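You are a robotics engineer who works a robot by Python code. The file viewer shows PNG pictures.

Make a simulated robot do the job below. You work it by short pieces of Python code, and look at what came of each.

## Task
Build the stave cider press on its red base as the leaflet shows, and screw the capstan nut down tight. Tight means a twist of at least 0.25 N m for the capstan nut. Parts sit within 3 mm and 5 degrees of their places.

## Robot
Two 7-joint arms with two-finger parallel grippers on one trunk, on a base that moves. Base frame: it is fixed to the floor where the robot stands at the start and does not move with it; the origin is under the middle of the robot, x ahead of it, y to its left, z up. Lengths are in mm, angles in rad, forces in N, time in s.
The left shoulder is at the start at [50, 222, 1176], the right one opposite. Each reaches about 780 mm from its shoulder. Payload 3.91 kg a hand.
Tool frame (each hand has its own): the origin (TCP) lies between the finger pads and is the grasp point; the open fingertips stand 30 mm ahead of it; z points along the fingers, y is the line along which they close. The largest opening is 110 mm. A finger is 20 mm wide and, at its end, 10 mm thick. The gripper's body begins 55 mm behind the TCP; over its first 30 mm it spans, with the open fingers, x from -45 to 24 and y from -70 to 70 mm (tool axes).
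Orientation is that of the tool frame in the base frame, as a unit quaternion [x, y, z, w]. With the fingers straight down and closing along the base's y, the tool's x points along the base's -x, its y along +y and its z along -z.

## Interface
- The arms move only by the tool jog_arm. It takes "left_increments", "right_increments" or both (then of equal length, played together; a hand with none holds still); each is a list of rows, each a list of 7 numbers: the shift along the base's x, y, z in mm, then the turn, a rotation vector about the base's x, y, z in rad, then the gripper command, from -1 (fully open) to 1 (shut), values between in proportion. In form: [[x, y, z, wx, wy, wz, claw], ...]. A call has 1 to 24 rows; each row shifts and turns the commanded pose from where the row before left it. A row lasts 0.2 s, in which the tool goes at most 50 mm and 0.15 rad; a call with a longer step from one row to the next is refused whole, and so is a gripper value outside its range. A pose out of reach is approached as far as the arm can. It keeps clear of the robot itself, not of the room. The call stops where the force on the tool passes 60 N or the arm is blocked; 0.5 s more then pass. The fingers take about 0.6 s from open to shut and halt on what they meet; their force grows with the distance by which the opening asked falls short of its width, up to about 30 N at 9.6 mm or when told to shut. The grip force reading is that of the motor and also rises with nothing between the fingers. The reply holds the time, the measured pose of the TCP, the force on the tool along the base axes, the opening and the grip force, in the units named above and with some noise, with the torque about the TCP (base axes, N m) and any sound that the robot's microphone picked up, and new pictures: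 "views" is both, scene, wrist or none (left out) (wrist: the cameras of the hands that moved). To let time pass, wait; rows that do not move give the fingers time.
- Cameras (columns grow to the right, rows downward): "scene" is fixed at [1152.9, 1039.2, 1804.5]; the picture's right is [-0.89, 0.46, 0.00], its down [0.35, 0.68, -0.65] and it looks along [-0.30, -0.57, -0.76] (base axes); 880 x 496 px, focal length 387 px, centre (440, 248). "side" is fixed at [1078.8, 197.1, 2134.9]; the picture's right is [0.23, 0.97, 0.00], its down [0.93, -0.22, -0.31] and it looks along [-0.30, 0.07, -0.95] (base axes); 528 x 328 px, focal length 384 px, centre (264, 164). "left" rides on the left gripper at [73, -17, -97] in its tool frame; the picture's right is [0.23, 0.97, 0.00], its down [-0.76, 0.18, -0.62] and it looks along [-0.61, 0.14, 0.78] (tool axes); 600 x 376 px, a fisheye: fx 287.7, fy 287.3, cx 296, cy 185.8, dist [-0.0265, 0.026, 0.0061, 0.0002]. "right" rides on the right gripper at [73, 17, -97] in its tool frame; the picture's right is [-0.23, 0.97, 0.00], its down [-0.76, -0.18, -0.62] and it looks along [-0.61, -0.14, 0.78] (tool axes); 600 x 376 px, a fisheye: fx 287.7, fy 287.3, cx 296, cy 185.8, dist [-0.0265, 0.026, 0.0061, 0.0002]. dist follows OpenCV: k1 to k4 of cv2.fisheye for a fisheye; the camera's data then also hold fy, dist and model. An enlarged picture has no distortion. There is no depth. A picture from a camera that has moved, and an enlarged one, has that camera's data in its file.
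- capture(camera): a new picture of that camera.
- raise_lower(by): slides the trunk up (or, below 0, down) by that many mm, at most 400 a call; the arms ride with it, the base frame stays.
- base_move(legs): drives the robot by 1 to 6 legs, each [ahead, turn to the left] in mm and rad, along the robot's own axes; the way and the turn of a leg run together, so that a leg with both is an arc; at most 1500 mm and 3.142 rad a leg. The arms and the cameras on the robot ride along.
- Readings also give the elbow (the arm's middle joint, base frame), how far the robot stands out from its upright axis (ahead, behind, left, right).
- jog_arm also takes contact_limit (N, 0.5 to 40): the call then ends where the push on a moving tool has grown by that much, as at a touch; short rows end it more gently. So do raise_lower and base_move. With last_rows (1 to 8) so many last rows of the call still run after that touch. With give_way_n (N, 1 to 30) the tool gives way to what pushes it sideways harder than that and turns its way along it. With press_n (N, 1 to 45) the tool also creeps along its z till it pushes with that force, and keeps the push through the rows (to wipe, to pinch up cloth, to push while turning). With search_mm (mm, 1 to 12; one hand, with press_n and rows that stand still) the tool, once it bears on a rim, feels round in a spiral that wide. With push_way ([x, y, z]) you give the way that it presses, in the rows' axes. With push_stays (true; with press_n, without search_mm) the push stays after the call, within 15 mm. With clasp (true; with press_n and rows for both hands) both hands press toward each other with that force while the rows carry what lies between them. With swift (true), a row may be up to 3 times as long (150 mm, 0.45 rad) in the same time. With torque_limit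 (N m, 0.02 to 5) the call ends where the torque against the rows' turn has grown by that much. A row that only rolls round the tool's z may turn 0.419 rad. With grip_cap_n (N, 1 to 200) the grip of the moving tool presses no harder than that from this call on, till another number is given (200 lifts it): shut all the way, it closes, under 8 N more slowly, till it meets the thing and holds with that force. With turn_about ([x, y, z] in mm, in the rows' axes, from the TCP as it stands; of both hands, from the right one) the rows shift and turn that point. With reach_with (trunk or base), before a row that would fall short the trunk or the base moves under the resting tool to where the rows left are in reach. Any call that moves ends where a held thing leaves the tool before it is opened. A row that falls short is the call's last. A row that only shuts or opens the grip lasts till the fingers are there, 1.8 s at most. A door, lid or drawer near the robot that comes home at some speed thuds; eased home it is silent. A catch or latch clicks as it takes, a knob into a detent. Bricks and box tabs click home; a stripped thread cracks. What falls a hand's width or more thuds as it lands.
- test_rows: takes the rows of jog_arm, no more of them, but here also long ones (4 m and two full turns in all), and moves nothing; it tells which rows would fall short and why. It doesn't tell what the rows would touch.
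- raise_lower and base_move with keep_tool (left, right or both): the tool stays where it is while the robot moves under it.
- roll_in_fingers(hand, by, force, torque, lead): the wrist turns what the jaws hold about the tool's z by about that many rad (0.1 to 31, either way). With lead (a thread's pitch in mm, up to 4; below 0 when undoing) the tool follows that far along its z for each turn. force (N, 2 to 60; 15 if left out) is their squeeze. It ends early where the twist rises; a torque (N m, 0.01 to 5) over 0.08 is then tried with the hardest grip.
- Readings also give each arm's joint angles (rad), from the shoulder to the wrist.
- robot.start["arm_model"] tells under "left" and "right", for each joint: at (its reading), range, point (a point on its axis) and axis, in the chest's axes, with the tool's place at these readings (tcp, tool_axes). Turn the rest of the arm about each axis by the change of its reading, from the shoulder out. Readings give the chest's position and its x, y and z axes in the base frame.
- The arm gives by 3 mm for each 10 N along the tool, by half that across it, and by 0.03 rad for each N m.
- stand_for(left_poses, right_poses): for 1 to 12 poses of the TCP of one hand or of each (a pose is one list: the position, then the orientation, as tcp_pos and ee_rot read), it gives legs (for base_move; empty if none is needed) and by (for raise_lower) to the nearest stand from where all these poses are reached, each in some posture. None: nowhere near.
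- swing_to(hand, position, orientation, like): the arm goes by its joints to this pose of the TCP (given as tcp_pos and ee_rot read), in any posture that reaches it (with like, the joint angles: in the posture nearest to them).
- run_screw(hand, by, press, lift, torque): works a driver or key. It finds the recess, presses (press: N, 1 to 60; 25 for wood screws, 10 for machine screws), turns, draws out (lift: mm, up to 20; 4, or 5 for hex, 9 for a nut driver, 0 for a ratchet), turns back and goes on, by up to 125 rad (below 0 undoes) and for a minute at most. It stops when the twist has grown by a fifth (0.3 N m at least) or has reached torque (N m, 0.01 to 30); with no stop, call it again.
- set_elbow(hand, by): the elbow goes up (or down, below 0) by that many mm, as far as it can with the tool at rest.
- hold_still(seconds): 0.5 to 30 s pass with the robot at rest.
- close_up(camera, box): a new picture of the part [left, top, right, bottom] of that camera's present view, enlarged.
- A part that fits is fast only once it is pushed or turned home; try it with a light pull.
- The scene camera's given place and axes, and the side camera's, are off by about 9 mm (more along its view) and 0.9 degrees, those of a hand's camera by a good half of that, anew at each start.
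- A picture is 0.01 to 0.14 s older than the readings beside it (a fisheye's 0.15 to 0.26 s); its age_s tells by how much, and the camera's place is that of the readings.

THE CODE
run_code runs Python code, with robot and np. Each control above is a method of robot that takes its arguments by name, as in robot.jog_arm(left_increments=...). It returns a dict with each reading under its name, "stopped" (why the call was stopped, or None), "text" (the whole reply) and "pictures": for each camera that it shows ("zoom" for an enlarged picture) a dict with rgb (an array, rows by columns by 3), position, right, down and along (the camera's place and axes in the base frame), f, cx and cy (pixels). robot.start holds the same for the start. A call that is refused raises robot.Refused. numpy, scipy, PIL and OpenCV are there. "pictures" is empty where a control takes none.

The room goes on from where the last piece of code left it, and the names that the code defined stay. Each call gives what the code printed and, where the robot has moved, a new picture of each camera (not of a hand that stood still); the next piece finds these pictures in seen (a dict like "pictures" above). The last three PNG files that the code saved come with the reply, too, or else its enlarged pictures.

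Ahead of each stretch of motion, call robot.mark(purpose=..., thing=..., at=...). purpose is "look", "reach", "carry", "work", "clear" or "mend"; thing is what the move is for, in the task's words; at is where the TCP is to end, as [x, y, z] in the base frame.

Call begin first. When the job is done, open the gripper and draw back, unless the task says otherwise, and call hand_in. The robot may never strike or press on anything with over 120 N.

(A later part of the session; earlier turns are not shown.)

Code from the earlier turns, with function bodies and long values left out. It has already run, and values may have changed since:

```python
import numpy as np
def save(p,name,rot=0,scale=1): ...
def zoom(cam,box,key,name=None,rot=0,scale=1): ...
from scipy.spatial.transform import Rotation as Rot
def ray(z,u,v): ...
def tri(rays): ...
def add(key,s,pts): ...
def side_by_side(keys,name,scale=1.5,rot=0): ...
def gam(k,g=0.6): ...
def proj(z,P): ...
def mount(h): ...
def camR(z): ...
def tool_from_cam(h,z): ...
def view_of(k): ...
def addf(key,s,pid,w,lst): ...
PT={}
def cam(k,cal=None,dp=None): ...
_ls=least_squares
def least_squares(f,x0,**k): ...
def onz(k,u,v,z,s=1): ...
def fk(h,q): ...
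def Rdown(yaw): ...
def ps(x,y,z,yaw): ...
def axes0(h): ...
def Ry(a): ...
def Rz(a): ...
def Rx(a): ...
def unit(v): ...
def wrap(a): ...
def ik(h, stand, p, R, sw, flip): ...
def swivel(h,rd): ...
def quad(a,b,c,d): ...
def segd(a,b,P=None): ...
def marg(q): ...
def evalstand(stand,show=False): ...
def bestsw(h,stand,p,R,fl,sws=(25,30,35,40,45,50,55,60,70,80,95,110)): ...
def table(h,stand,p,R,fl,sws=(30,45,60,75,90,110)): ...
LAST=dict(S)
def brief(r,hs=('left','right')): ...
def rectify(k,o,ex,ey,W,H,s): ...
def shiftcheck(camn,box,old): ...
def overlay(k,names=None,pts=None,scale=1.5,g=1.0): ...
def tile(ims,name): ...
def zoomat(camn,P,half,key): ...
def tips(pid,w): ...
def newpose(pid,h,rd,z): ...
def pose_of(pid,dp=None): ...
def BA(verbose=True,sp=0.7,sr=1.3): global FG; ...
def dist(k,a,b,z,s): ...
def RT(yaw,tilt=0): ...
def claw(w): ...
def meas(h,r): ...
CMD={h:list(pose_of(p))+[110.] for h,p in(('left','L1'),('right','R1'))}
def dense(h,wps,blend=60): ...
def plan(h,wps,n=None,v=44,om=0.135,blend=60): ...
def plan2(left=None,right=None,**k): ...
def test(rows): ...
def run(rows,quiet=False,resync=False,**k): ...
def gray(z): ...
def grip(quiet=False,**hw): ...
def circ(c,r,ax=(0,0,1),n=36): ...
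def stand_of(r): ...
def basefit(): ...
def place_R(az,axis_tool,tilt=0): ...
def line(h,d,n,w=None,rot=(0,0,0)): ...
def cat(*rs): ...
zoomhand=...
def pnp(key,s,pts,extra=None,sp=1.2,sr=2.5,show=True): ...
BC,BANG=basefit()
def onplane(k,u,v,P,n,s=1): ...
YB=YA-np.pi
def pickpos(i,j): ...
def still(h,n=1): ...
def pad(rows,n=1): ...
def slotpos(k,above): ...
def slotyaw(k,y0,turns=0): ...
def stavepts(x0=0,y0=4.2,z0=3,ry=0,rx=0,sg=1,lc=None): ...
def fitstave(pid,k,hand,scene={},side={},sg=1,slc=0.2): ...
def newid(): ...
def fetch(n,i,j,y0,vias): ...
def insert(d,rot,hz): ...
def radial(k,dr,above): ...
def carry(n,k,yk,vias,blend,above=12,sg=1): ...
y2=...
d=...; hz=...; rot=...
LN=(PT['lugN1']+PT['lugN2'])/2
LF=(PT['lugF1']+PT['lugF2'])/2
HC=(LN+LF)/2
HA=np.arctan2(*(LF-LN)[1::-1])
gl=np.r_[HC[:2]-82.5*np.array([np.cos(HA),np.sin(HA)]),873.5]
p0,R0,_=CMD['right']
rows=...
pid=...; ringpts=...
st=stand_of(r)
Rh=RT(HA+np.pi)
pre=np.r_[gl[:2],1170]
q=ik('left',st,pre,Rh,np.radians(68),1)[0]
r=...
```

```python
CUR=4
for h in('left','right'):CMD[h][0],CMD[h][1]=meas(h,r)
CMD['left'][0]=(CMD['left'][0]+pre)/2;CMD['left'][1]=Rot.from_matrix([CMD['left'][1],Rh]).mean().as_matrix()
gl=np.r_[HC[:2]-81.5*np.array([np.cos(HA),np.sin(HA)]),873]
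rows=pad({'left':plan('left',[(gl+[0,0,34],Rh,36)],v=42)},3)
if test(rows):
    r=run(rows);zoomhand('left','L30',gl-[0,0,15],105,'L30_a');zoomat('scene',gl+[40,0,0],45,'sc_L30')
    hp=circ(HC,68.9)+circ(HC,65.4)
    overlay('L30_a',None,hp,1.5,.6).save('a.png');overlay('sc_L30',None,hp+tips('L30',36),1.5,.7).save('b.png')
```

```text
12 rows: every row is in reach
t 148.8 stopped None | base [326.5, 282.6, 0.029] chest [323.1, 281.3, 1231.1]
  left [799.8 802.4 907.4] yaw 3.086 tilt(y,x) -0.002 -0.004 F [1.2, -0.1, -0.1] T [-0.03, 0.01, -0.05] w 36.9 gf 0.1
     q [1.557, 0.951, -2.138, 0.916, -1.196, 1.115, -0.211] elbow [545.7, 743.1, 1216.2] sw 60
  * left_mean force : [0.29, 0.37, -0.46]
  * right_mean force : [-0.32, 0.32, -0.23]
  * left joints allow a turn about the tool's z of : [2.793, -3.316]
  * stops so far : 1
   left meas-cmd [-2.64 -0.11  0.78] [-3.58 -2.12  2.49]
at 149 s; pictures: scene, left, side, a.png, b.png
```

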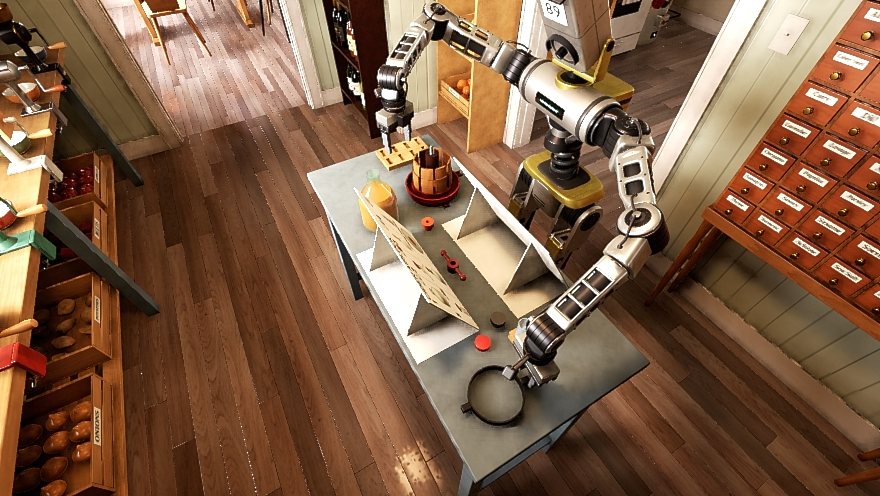

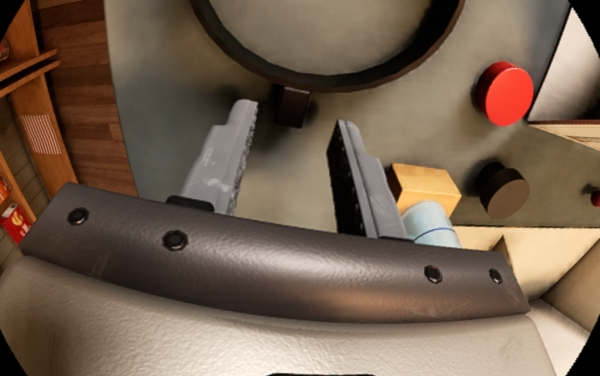

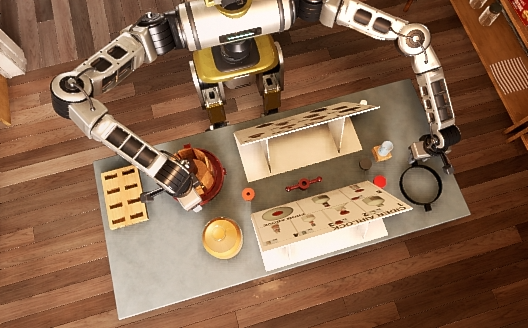

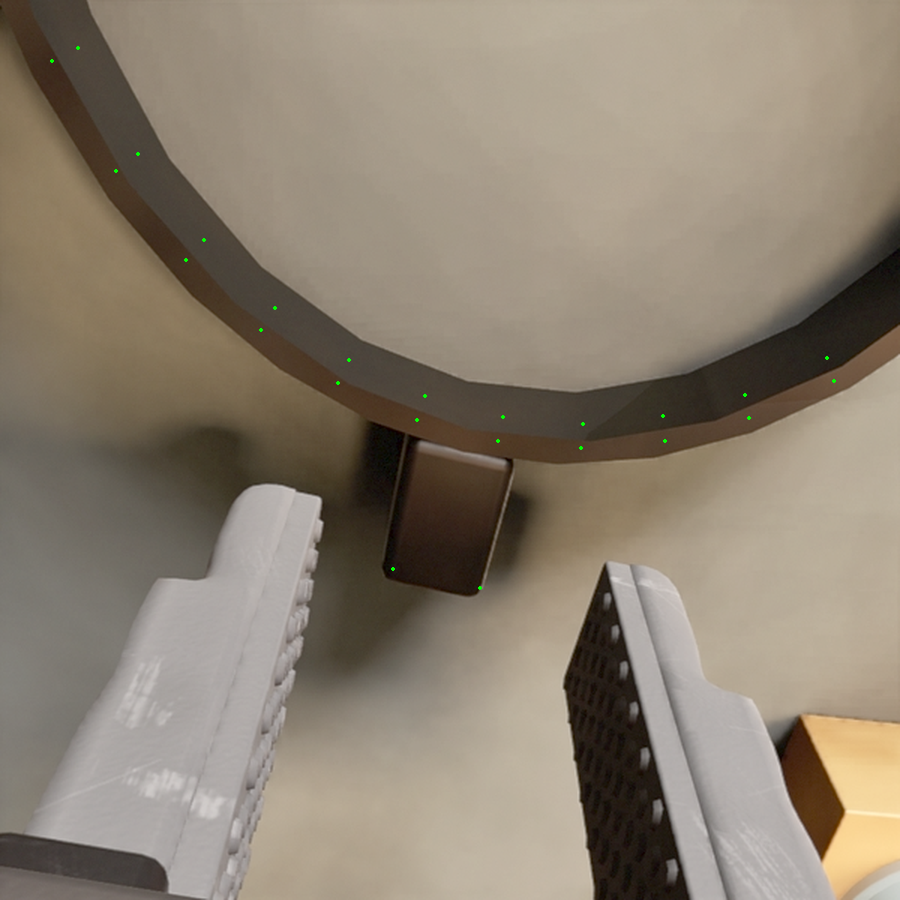

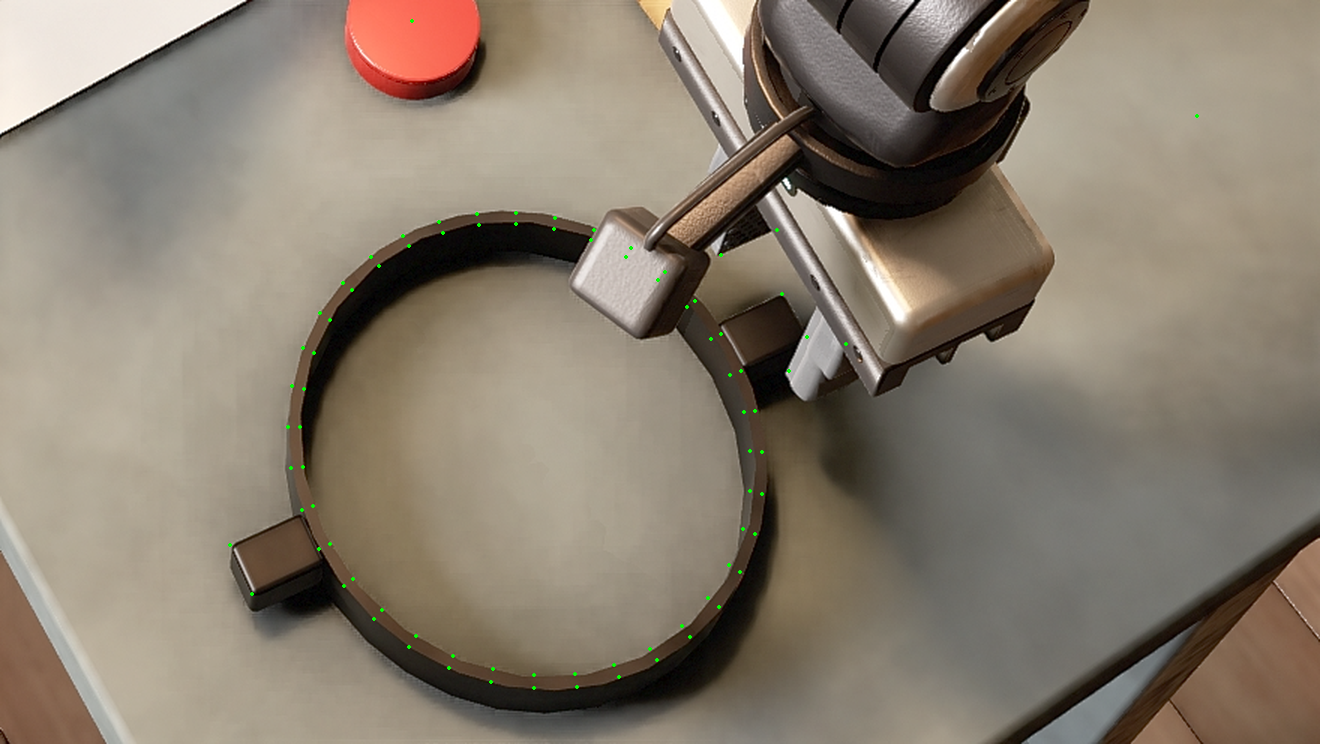

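```python
E=np.array([onz('L30_a',u,v,858.5,1.5) for u,v in[(33,76),(108,197),(193,295),(282,370),(373,424),(563,464),(660,457),(754,431),(850,386)]])
o=_ls(lambda x:np.linalg.norm(E[:,:2]-x[:2],axis=1)-x[2],np.r_[HC[:2],69]);print('free fit',o.x,o.fun)
o=_ls(lambda x:np.linalg.norm(E[:,:2]-x[:2],axis=1)-69.8,HC[:2]);hc=o.x
Lg=np.array([onz('L30_a',u,v,858.5,1.5) for u,v in[(406,436),(514,460),(382,575),(479,598)]]);u=unit(Lg.mean(0)[:2]-hc);print(hc,Lg,np.arctan2(-u[1],-u[0]),(Lg[:,:2]-hc)@u)
p,R=pose_of('L30');tgt=np.r_[hc+u*82,873];print(tgt-p)
rows=line('left',tgt-p,3,rot=(0.002,0.001,-0.001));r=run(rows,quiet=True);print(r['left_contact_force'])
r=grip(left=0)
zoomhand('left','L31',gl+[10,0,-15],130,'L31_a');zoomat('scene',gl+[40,0,0],45,'sc_L31')
if 12<r['left_gripper_width']<17:
    robot.mark(purpose='carry',thing='hoop, over the staves',at=[684,133,978])
    r=run(pad({'left':plan('left',[(CMD['left'][0]+[0,0,50],None,0)],v=20)},3))
    zoomhand('left','L32',CMD['left'][0]+[10,0,-15],130,'L32_a');zoomat('scene',gl+[40,0,50],45,'sc_L32')
    p,R=pose_of('L31');HT=R.T@(np.r_[hc,858.5]-p);HAX=R.T@np.array([0,0,1.]);print(HT,HAX)
    def hooppts(pid):
        p,R=pose_of(pid);c=p+R@HT;a=R@HAX;return circ(c,69.8,a)+circ(c,66,a)+circ(c-18*a,66,a)
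    tile([overlay('L31_a',[],hooppts('L31'),1.4,.6),overlay('L32_a',[],hooppts('L32'),1.4,.6)],'a.png');overlay('sc_L32',[],hooppts('L32'),1.5,.7).save('b.png')
```

```text
free fit [883.11 797.81  70.62] [ 0.1   0.   -0.19 -0.12  0.25 -0.05  0.06 -0.01 -0.04]
[882.15 797.95] [[813.49 810.24 858.5 ]
 [812.72 794.28 858.5 ]
 [791.35 810.98 858.5 ]
 [790.01 795.24 858.5 ]] -0.05893534138944878 [69.26 69.09 91.41 91.82]
[  0.55   1.16 -34.78]
[-0.1, -0.2, -0.3]
t 150.3 stopped None | base [326.5, 282.6, 0.029] chest [323.1, 281.2, 1231.1]
  left [801.3 803.8 872.1] yaw 3.082 tilt(y,x) 0.002 0.006 F [0.1, -0.3, 0.8] T [-0.02, -0.01, -0.05] w 15.6 gf 30.0
     q [1.443, 0.888, -2.114, 0.805, -1.159, 1.065, -0.262] elbow [555.0, 730.4, 1196.1] sw 57
  * left_mean force : [0.07, -0.12, 0.07]
  * right_mean force : [-0.05, 0.11, 0.1]
  * left joints allow a turn about the tool's z of : [2.618, -3.316]
  * stops so far : 1
   left meas-cmd [-0.94  0.6  -0.62] [ 3.94  1.04 -0.33]
t 152.0 stopped None | base [326.5, 282.6, 0.029] chest [323.4, 281.5, 1231.1]
  left [801.8 802.2 922.8] yaw 3.086 tilt(y,x) 0.010 0.006 F [0.2, 0.4, -2.9] T [-0.02, 0.23, 0.0] w 15.7 gf 29.8
     q [1.583, 0.953, -2.124, 0.92, -1.223, 1.161, -0.199] elbow [543.3, 744.4, 1222.5] sw 61
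  * left_mean force : [0.22, -0.01, -2.59]
  * right_mean force : [0.05, 0.12, -0.28]
  * left joints allow a turn about the tool's z of : [2.793, -3.142]
  * stops so far : 1
   left meas-cmd [-0.14 -1.08 -0.66] [4.08 8.49 4.23]
[80.37  0.8  12.9 ] [-0.   -0.01 -1.  ]
at 152 s; pictures: scene, left, side, a.png, b.png
```

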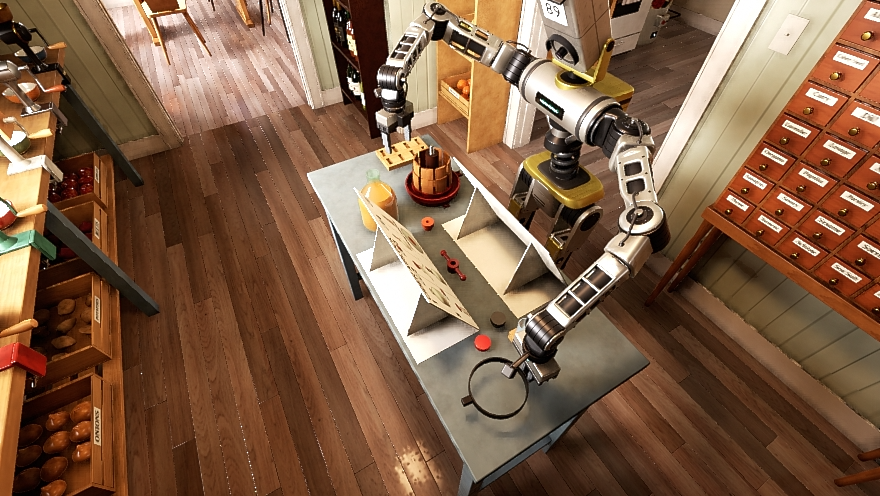

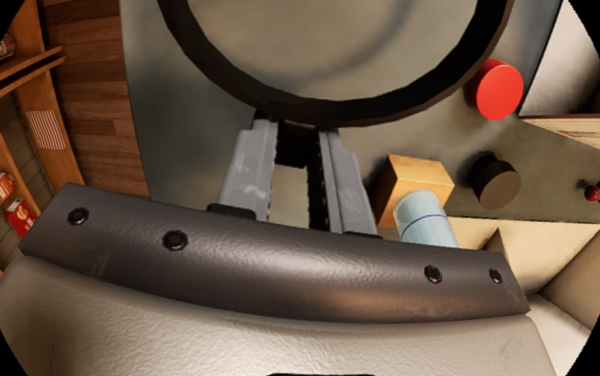

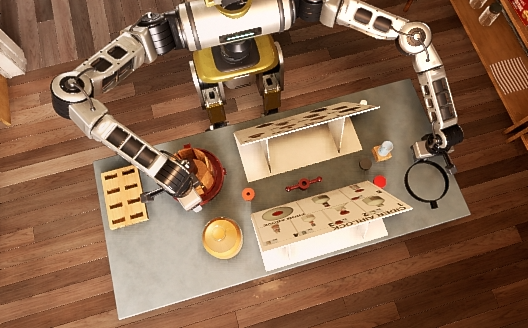

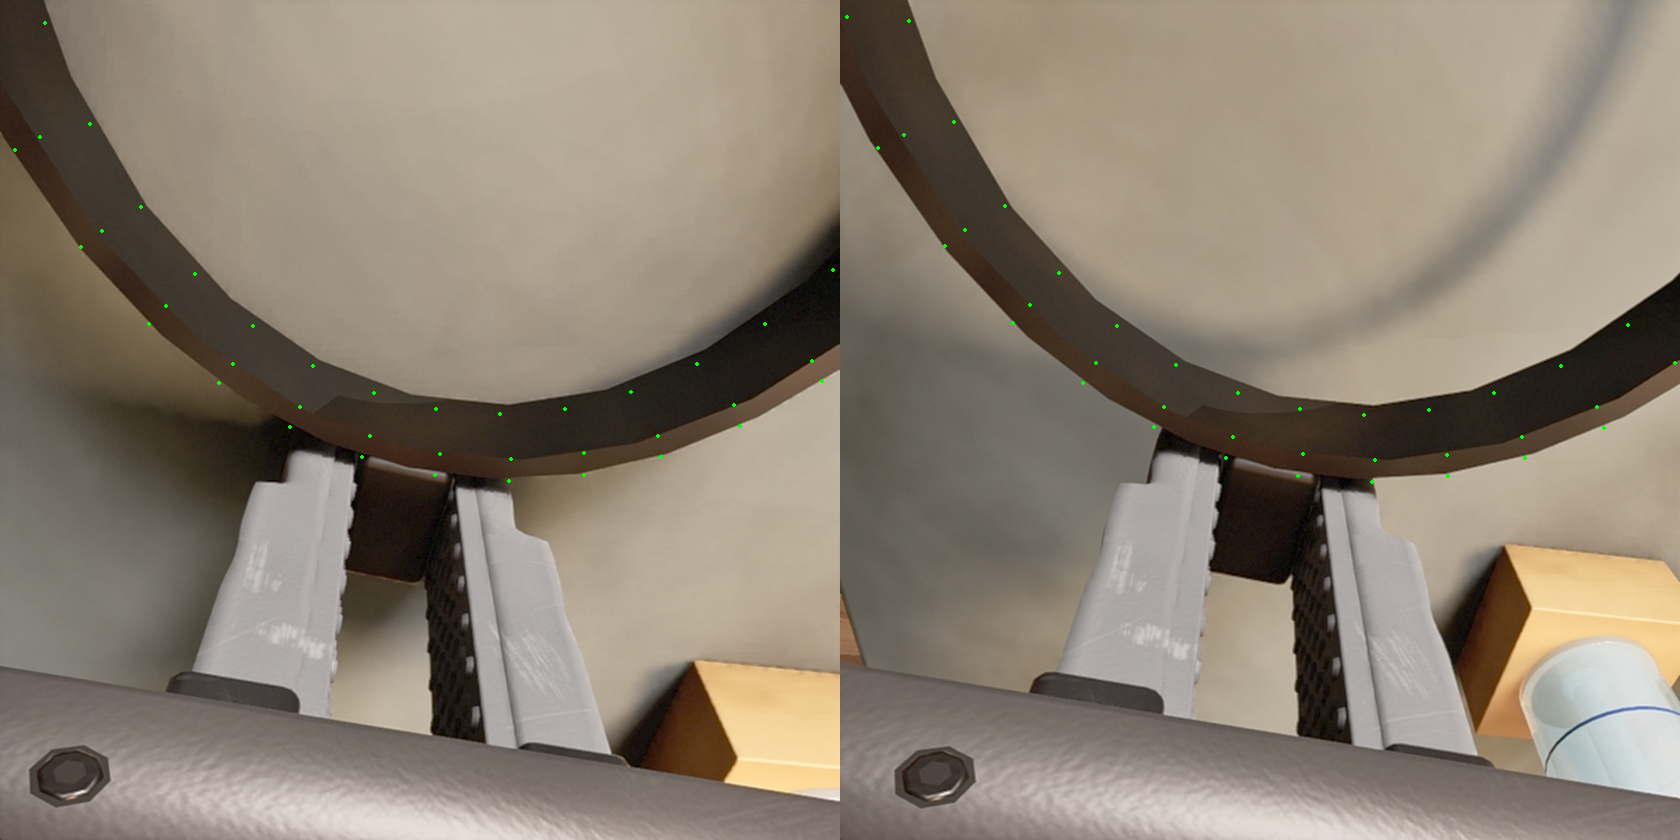

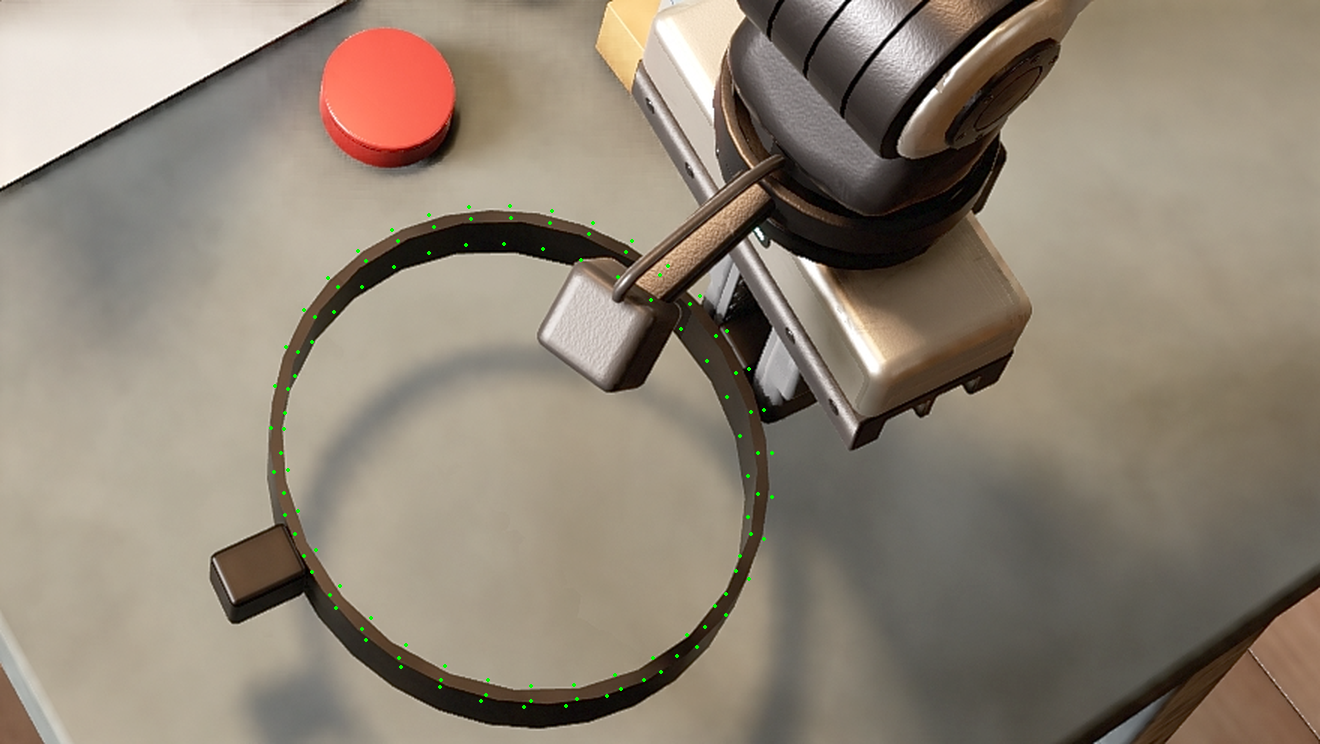

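```python
p0=CMD['left'][0];HT=np.array([81.0,0.6,13.0])
rows={'left':plan('left',[(np.r_[p0[:2],1175],Rh,0),((755,590,1178),RT(HA+np.pi-0.45),0)],blend=60,v=36)}
if test(rows):
    r=run(rows)
    r=robot.base_move(legs=[[0,-0.34]]);brief(r);CUR=5
    for h in('left','right'):CMD[h][0],CMD[h][1]=meas(h,r)
    Rset=RT(BANG+np.pi/2)
    setp=np.r_[BC[:2],BC[2]+80]-Rset@HT;print('set',setp)
    rows=pad({'left':plan('left',[((686,178,1175),Rset,0),(setp+[0,4,125],Rset,0),(setp+[0,0,50],Rset,0)],blend=(35,25),v=32)},3)
    if not r['stopped'] and test(rows):
        r=run(rows)
        def hooppts(pid):
            p,R=pose_of(pid);c=p+R@HT;a=-R[:,2];return circ(c,69.8,a,24)+circ(c-20*a,69.8,a,24)
        zoomhand('left','L33',BC+[0,60,110],135,'L33_a');zoomat('scene',BC+[0,0,95],34,'sc_L33');zoomat('side',BC+[0,0,100],36,'sd_L33');zoomhand('right','R33',BC+[0,0,100],100,'R33_a')
        hp=hooppts('L33')+ringpts()
        tile([overlay('L33_a',[],hp,1.5,.6),overlay('R33_a',[],hp,1.5,.6)],'a.png');tile([overlay('sc_L33',[],hp,2,.7).crop((430,0,1330,992)),overlay('sd_L33',[],hp,3,.7).crop((342,0,1242,984))],'b.png')
```

```text
15 rows: every row is in reach
t 155.4 stopped None | base [326.5, 282.6, 0.029] chest [322.0, 281.4, 1229.5]
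  left [ 754.4  588.  1178.4] yaw 2.634 tilt(y,x) 0.000 -0.000 F [0.5, 0.1, -3.2] T [0.14, 0.18, 0.01] w 15.7 gf 29.5
     q [2.244, 0.946, -2.028, 1.681, -1.187, 1.641, 0.115] elbow [509.7, 742.9, 1340.2] sw 78
  * left joints allow a turn about the tool's z of : [3.142, -2.967]
  * stops so far : 1
   left meas-cmd [-0.58 -1.35 -0.08] [-0.48 -0.92  0.73]
t 157.0 stopped None | base [322.6, 278.5, -0.309] chest [322.1, 281.8, 1229.5]
  left [ 832.7  427.9 1178. ] yaw 2.292 tilt(y,x) -0.003 0.003 F [-0.2, 0.7, -2.6] T [0.17, 0.17, -0.01] w 15.7 gf 29.9
     q [2.244, 0.948, -2.026, 1.682, -1.19, 1.642, 0.117] elbow [652.0, 651.0, 1341.7] sw 78
  right [ 701.1  -93.5 1101.6] yaw 1.630 tilt(y,x) 0.003 0.006 F [0.0, 0.5, 0.3] T [-0.02, 0.01, -0.02] w 75.9 gf 0.1
     q [2.124, 0.771, -2.154, 1.642, -1.183, 1.379, 1.922] elbow [435.3, -190.3, 1339.2] sw 67
  * stops so far : 1
set [684.69 132.17 978.66]
19 rows: every row is in reach
t 160.8 stopped None | base [322.6, 278.4, -0.309] chest [321.9, 281.2, 1229.5]
  left [ 684.   132.9 1029.6] yaw 1.622 tilt(y,x) -0.004 0.007 F [0.8, -0.3, -2.8] T [0.21, 0.0, -0.01] w 15.7 gf 30.1
     q [1.89, 0.099, -1.958, 1.663, -1.267, 1.211, 0.232] elbow [712.9, 399.8, 1316.6] sw 63
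  * left_mean force : [0.02, -0.09, -3.04]
  * right_mean force : [0.07, -0.32, -0.05]
  * left joints allow a turn about the tool's z of : [3.142, -3.316]
  * stops so far : 1
   left meas-cmd [-0.88  0.33  0.78] [ 5.39 -4.18 -0.48]
at 161 s; pictures: scene, right, left, side, a.png, b.png
```

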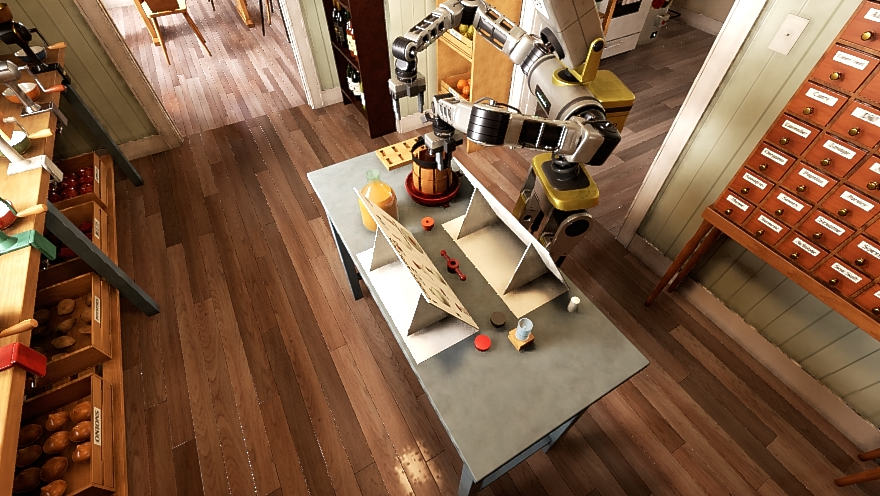

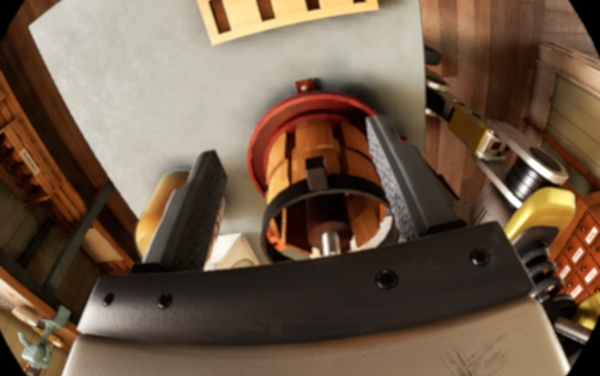

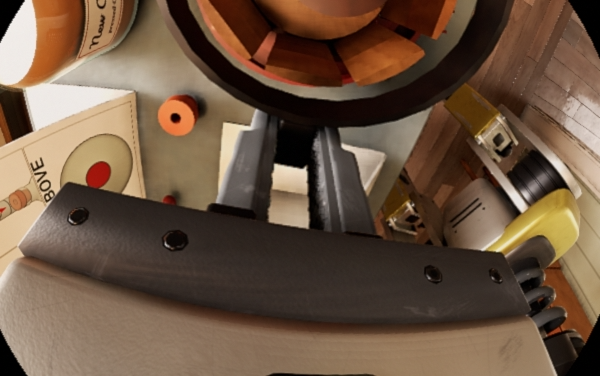

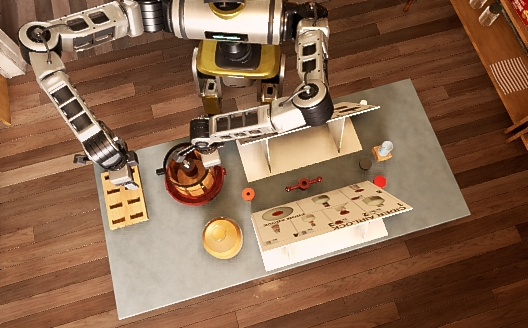

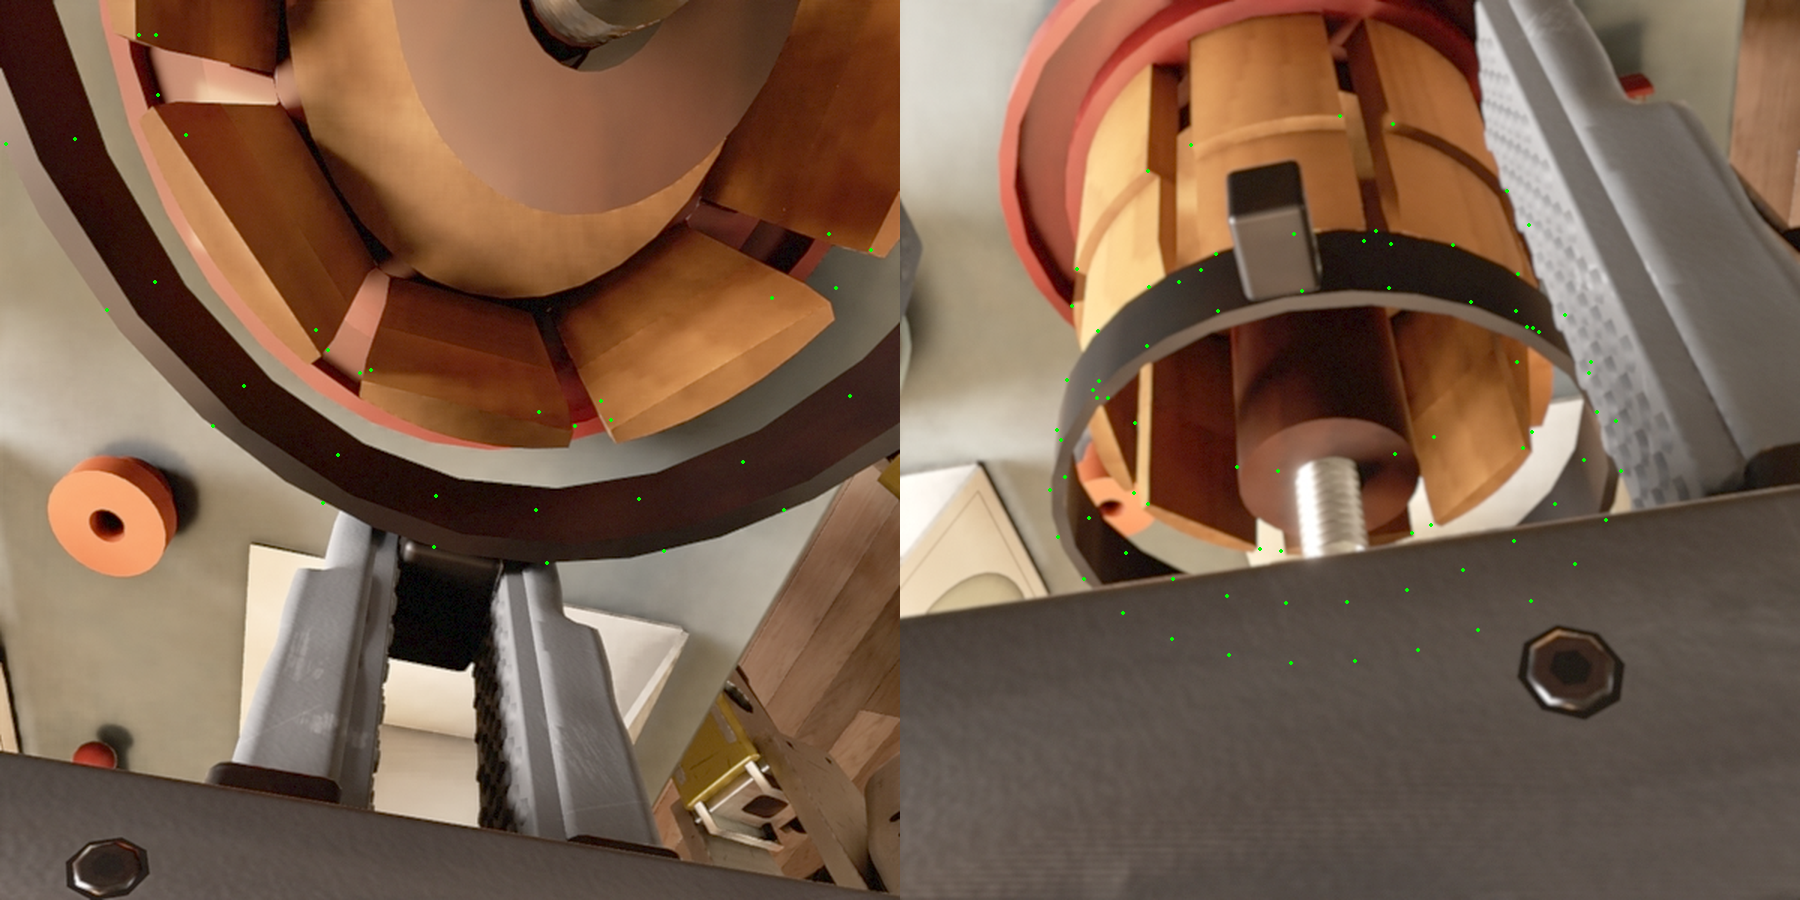

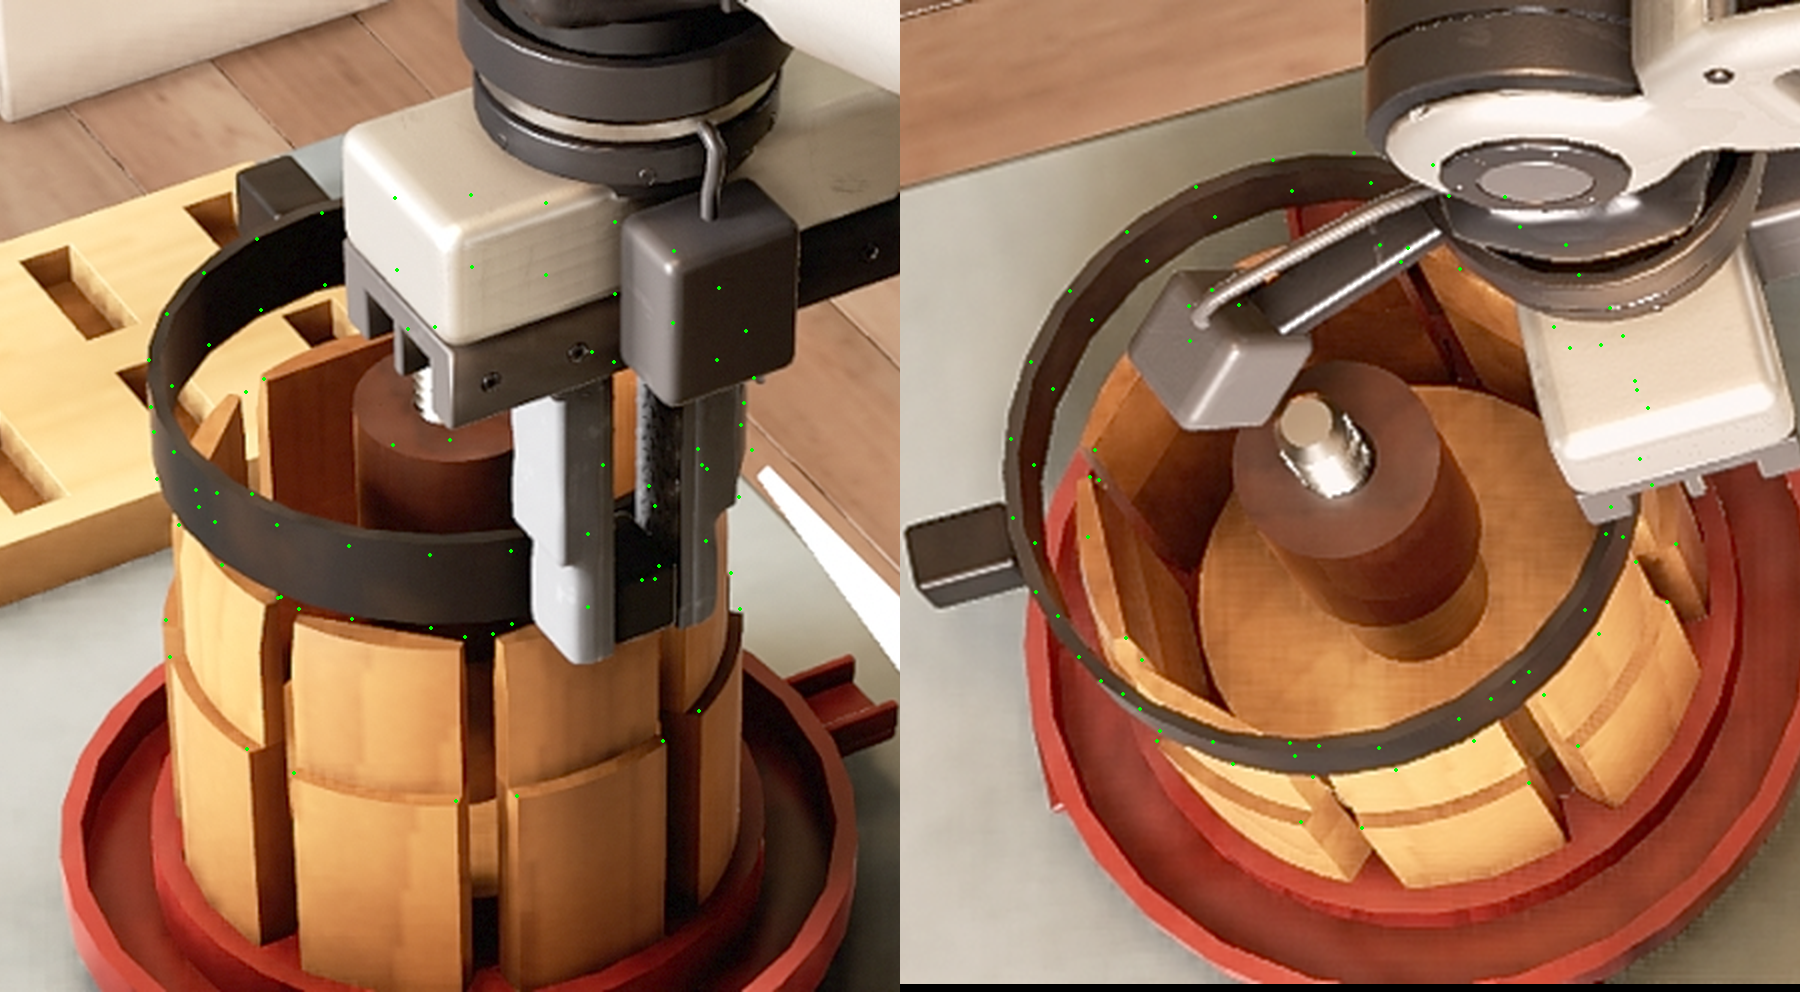

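```python
z0=pose_of('L33')[0][2]
r=run(cat(line('left',(0.3,0.7,-7),2,rot=(-0.005,0.002,0)),line('left',(0,0,-48),13)),contact_limit=4.5)
print('went',z0-CMD['left'][0][2])
zoomhand('left','L34',BC+[0,60,70],135,'L34_a');zoomat('scene',BC+[0,0,70],34,'sc_L34');zoomat('side',BC+[0,0,70],36,'sd_L34');zoomhand('right','R34',BC+[0,0,70],90,'R34_a')
hp=circ(BC+[0,0,80],69.8,n=24)+circ(BC+[0,0,60],69.8,n=24)
tile([overlay('L34_a',[],hooppts('L34'),1.3,.6),overlay('R34_a',[],hp,1.5,.6)],'a.png');tile([overlay('sc_L34',[],hp,2,.7).crop((430,0,1330,992)),overlay('sd_L34',[],hp,3,.7).crop((342,0,1242,984))],'b.png')
```

```text
t 164.5 stopped stopped in row 15 (left hand): the force on the tool changed by as much as was asked; the commanded pose now lies on the row's line, as far along as the tool got | base [322.6, 278.4, -0.309] chest [321.7, 281.3, 1229.7]
  left [684.7 132.2 976.4] yaw 1.622 tilt(y,x) 0.006 -0.003 F [0.6, 0.3, -4.0] T [0.22, -0.05, 0.0] w 15.7 gf 30.0
     q [1.803, 0.07, -2.039, 1.635, -1.342, 1.112, 0.244] elbow [718.6, 390.9, 1289.7] sw 62
  * left joints allow a turn about the tool's z of : [3.142, -3.142]
  * stops so far : 1
  * stopped in row 15 (left hand) : the force on the tool changed by as much as was asked; the commanded pose now lies on the row's line, as far along as the tool got
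   left meas-cmd [-0.1  -1.13  3.47] [ 0.6   2.46 -0.49]
went 52.31005935874009
at 165 s; pictures: scene, left, side, a.png, b.png
```

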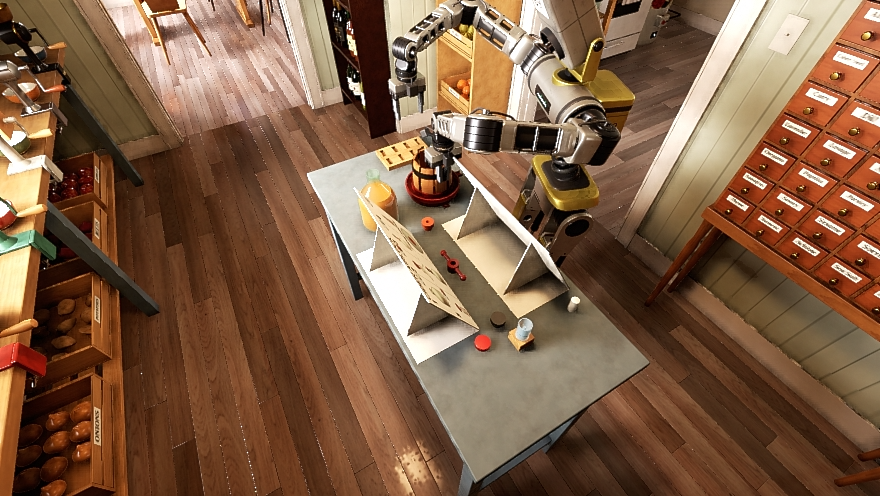

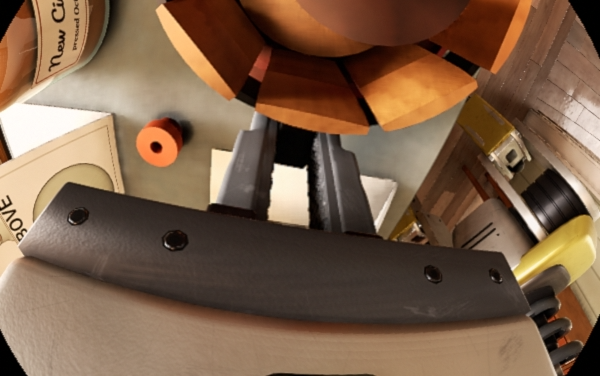

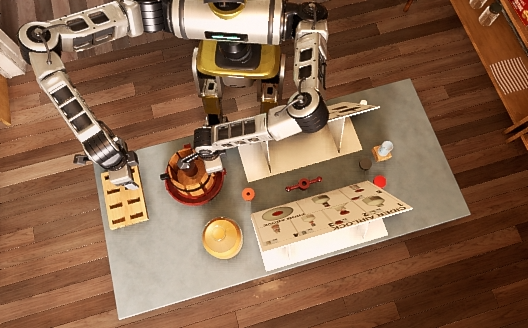

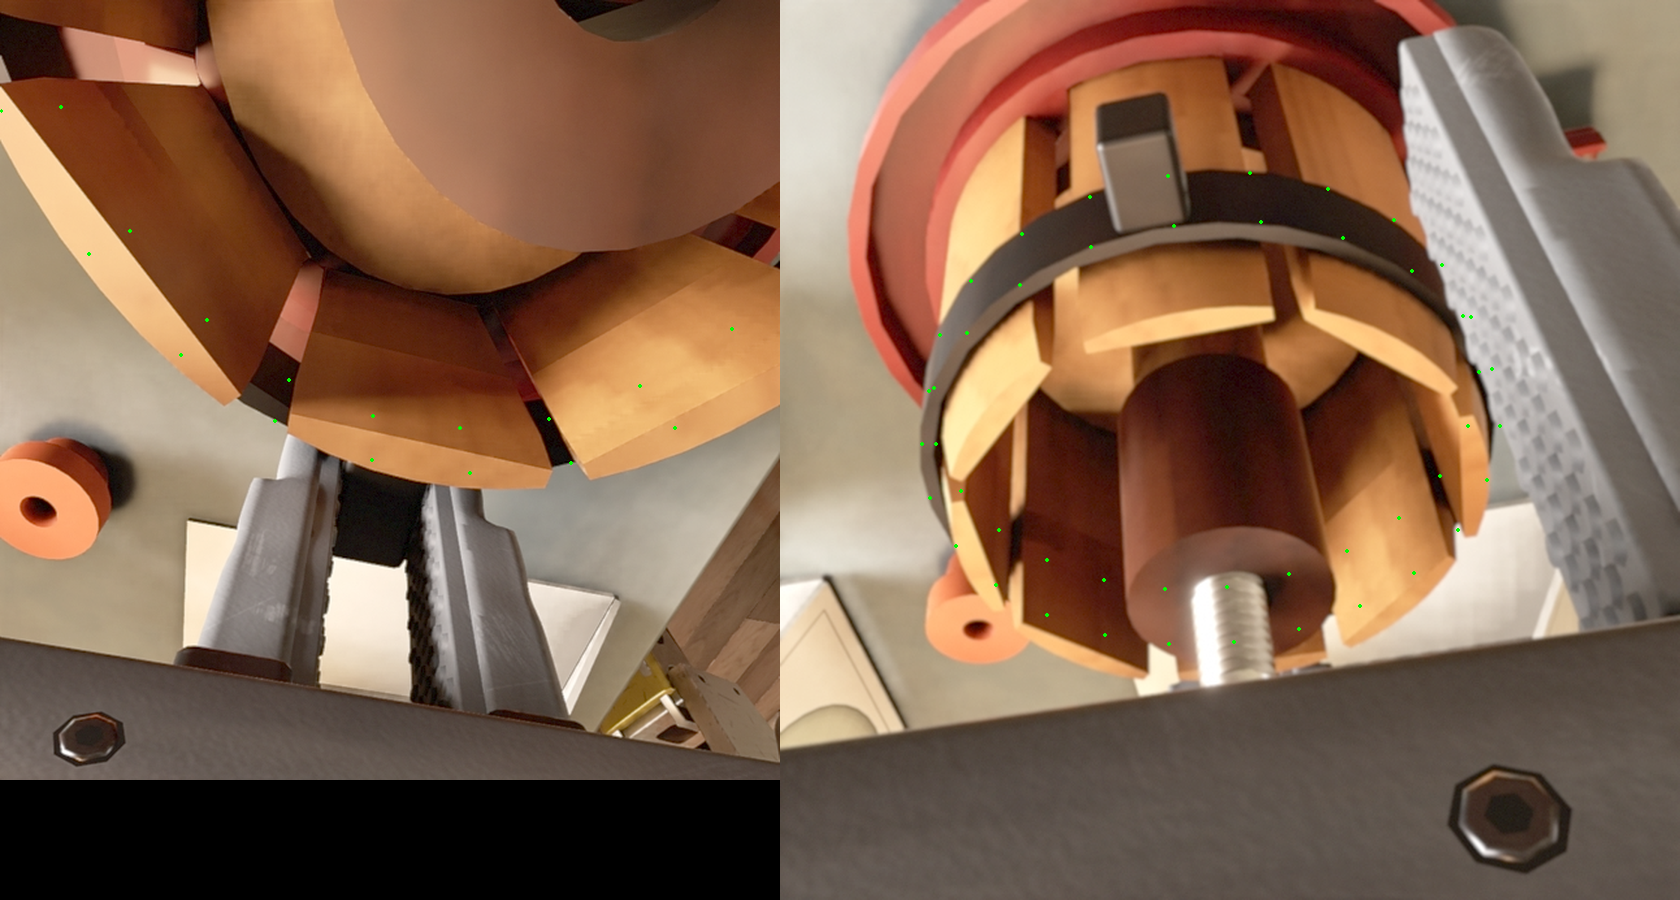

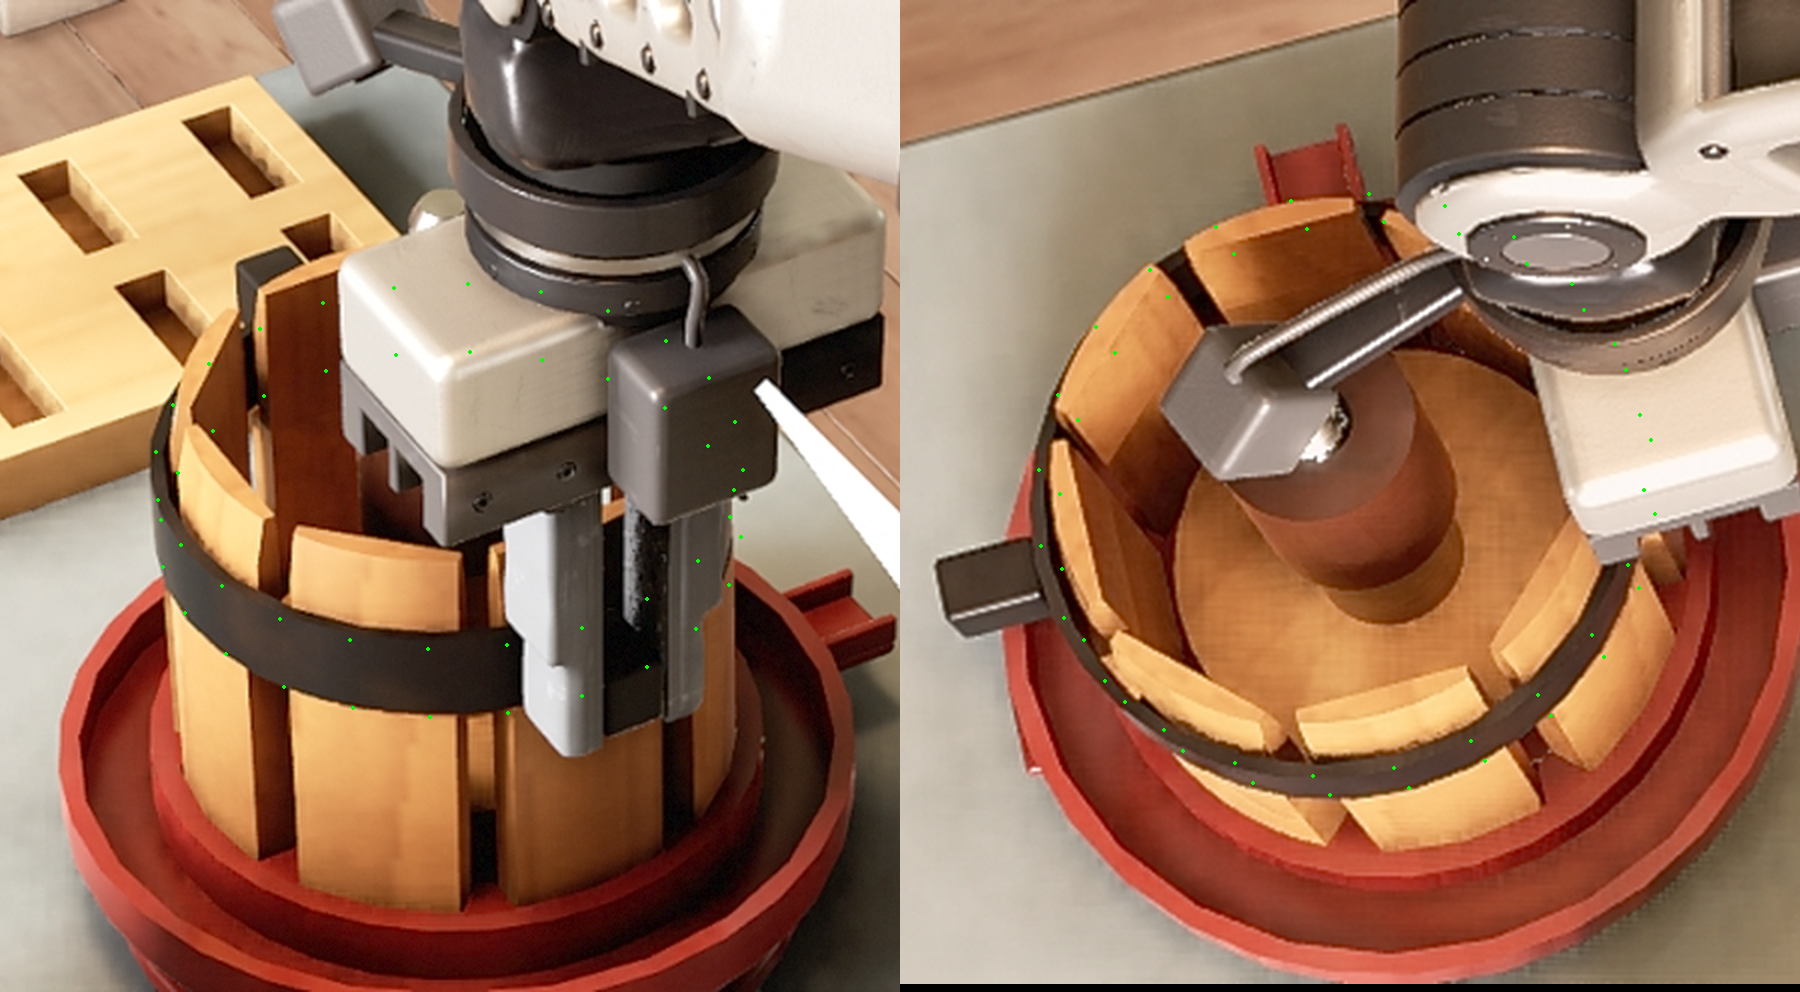

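```python
r=run(line('left',(0,0,-1.2),1),quiet=True);print(r['left_contact_force'],r['left_ft_torque'])
p0,R0,_=CMD['left']
robot.mark(purpose='clear',thing='hoop',at=[686,140,1075])
r=grip(left=36,quiet=True)
NA=np.arctan2(*(PT['ballP']-PT['ballM'])[1::-1]);Rn=RT(NA);gn=np.r_[PT['nut'][:2],876];print(NA,PT['nut'],PT['ballP'],PT['ballM'])
rows=pad(plan2(left=[(p0+[0,5,45],R0,36),(p0+[8,8,105],R0,38),((806,165,1090),Rn,46),((803,405,1085),Rn,52),(gn+[5,0,110],Rn,52)],right=[((700,-150,1100),RT(YB,0.45),76)],blend=(0,30,45,50),v=40),3) if False else None
Lr=plan('left',[(p0+[0,5,45],R0,36),(p0+[8,8,105],R0,38),((806,165,1090),Rn,46),((803,405,1085),Rn,52),(gn+[5,0,110],Rn,52)],blend=(0,30,45,50),v=40)
Rr=plan('right',[((700,-150,1100),RT(YB,0.45),76)],n=len(Lr))
rows=pad({'left':Lr,'right':Rr},3)
if test(rows):
    robot.mark(purpose='reach',thing='capstan nut',at=gn.round().tolist())
    r=run(rows)
    zoomhand('left','L35',PT['nut'],85,'L35_a');zoomat('scene',BC+[0,0,70],34,'sc_35');zoomat('side',BC+[0,0,70],36,'sd_35');zoomhand('right','R35',BC+[0,0,90],80,'R35_a')
    hp=circ(BC+[0,0,80],69.8,n=24)+circ(BC+[0,0,60],69.8,n=24)+[BC+Rz(BANG)@np.array([sx*8,sy*92,80]) for sx in(-1,1) for sy in(-1,1)]
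    tile([overlay('L35_a',None,circ(PT['nut'],18),1.5,.6),overlay('R35_a',['screwtop'],hp,1.5,.6)],'a.png');tile([overlay('sc_35',[],hp,2,.7).crop((430,0,1330,992)),overlay('sd_35',[],hp,3,.7).crop((342,0,1242,984))],'b.png')
```

```text
[0.1, 0.4, 0.0] [0.21, -0.08, 0.02]
1.6497038688945274 [793.34 406.6  868.71] [788.97 462.65 859.66] [797.84 350.53 859.43]
19 rows: every row is in reach
t 169.3 stopped None | base [322.6, 278.4, -0.309] chest [321.8, 281.3, 1229.3]
  left [798.3 407.2 983.8] yaw 1.649 tilt(y,x) -0.007 0.005 F [0.4, 0.6, 0.3] T [0.0, 0.02, -0.01] w 50.4 gf 0.2
     q [1.894, 0.967, -2.166, 1.913, -1.51, 1.206, -0.302] elbow [676.5, 651.6, 1278.7] sw 70
  right [ 699.6 -152.4 1099.9] yaw 1.621 tilt(y,x) 0.026 0.450 F [0.4, -0.8, -0.6] T [0.02, 0.01, 0.02] w 75.9 gf 0.1
     q [1.939, 0.901, -2.039, 1.274, -0.852, 1.51, 1.482] elbow [415.4, -217.6, 1294.2] sw 74
  * left_mean force : [0.27, -0.16, -0.02]
  * right_mean force : [-0.19, 0.06, 0.12]
  * left joints allow a turn about the tool's z of : [2.618, -3.316]
  * right joints allow a turn about the tool's z of : [1.571, -4.538]
  * stops so far : 1
   left meas-cmd [ 0.15 -0.16 -1.06] [ 2.91 -6.12 -0.96]
   right meas-cmd [-0.71 -1.9  -0.14] [0.65 1.24 1.89]
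at 169 s; pictures: scene, right, left, side, a.png, b.png
```

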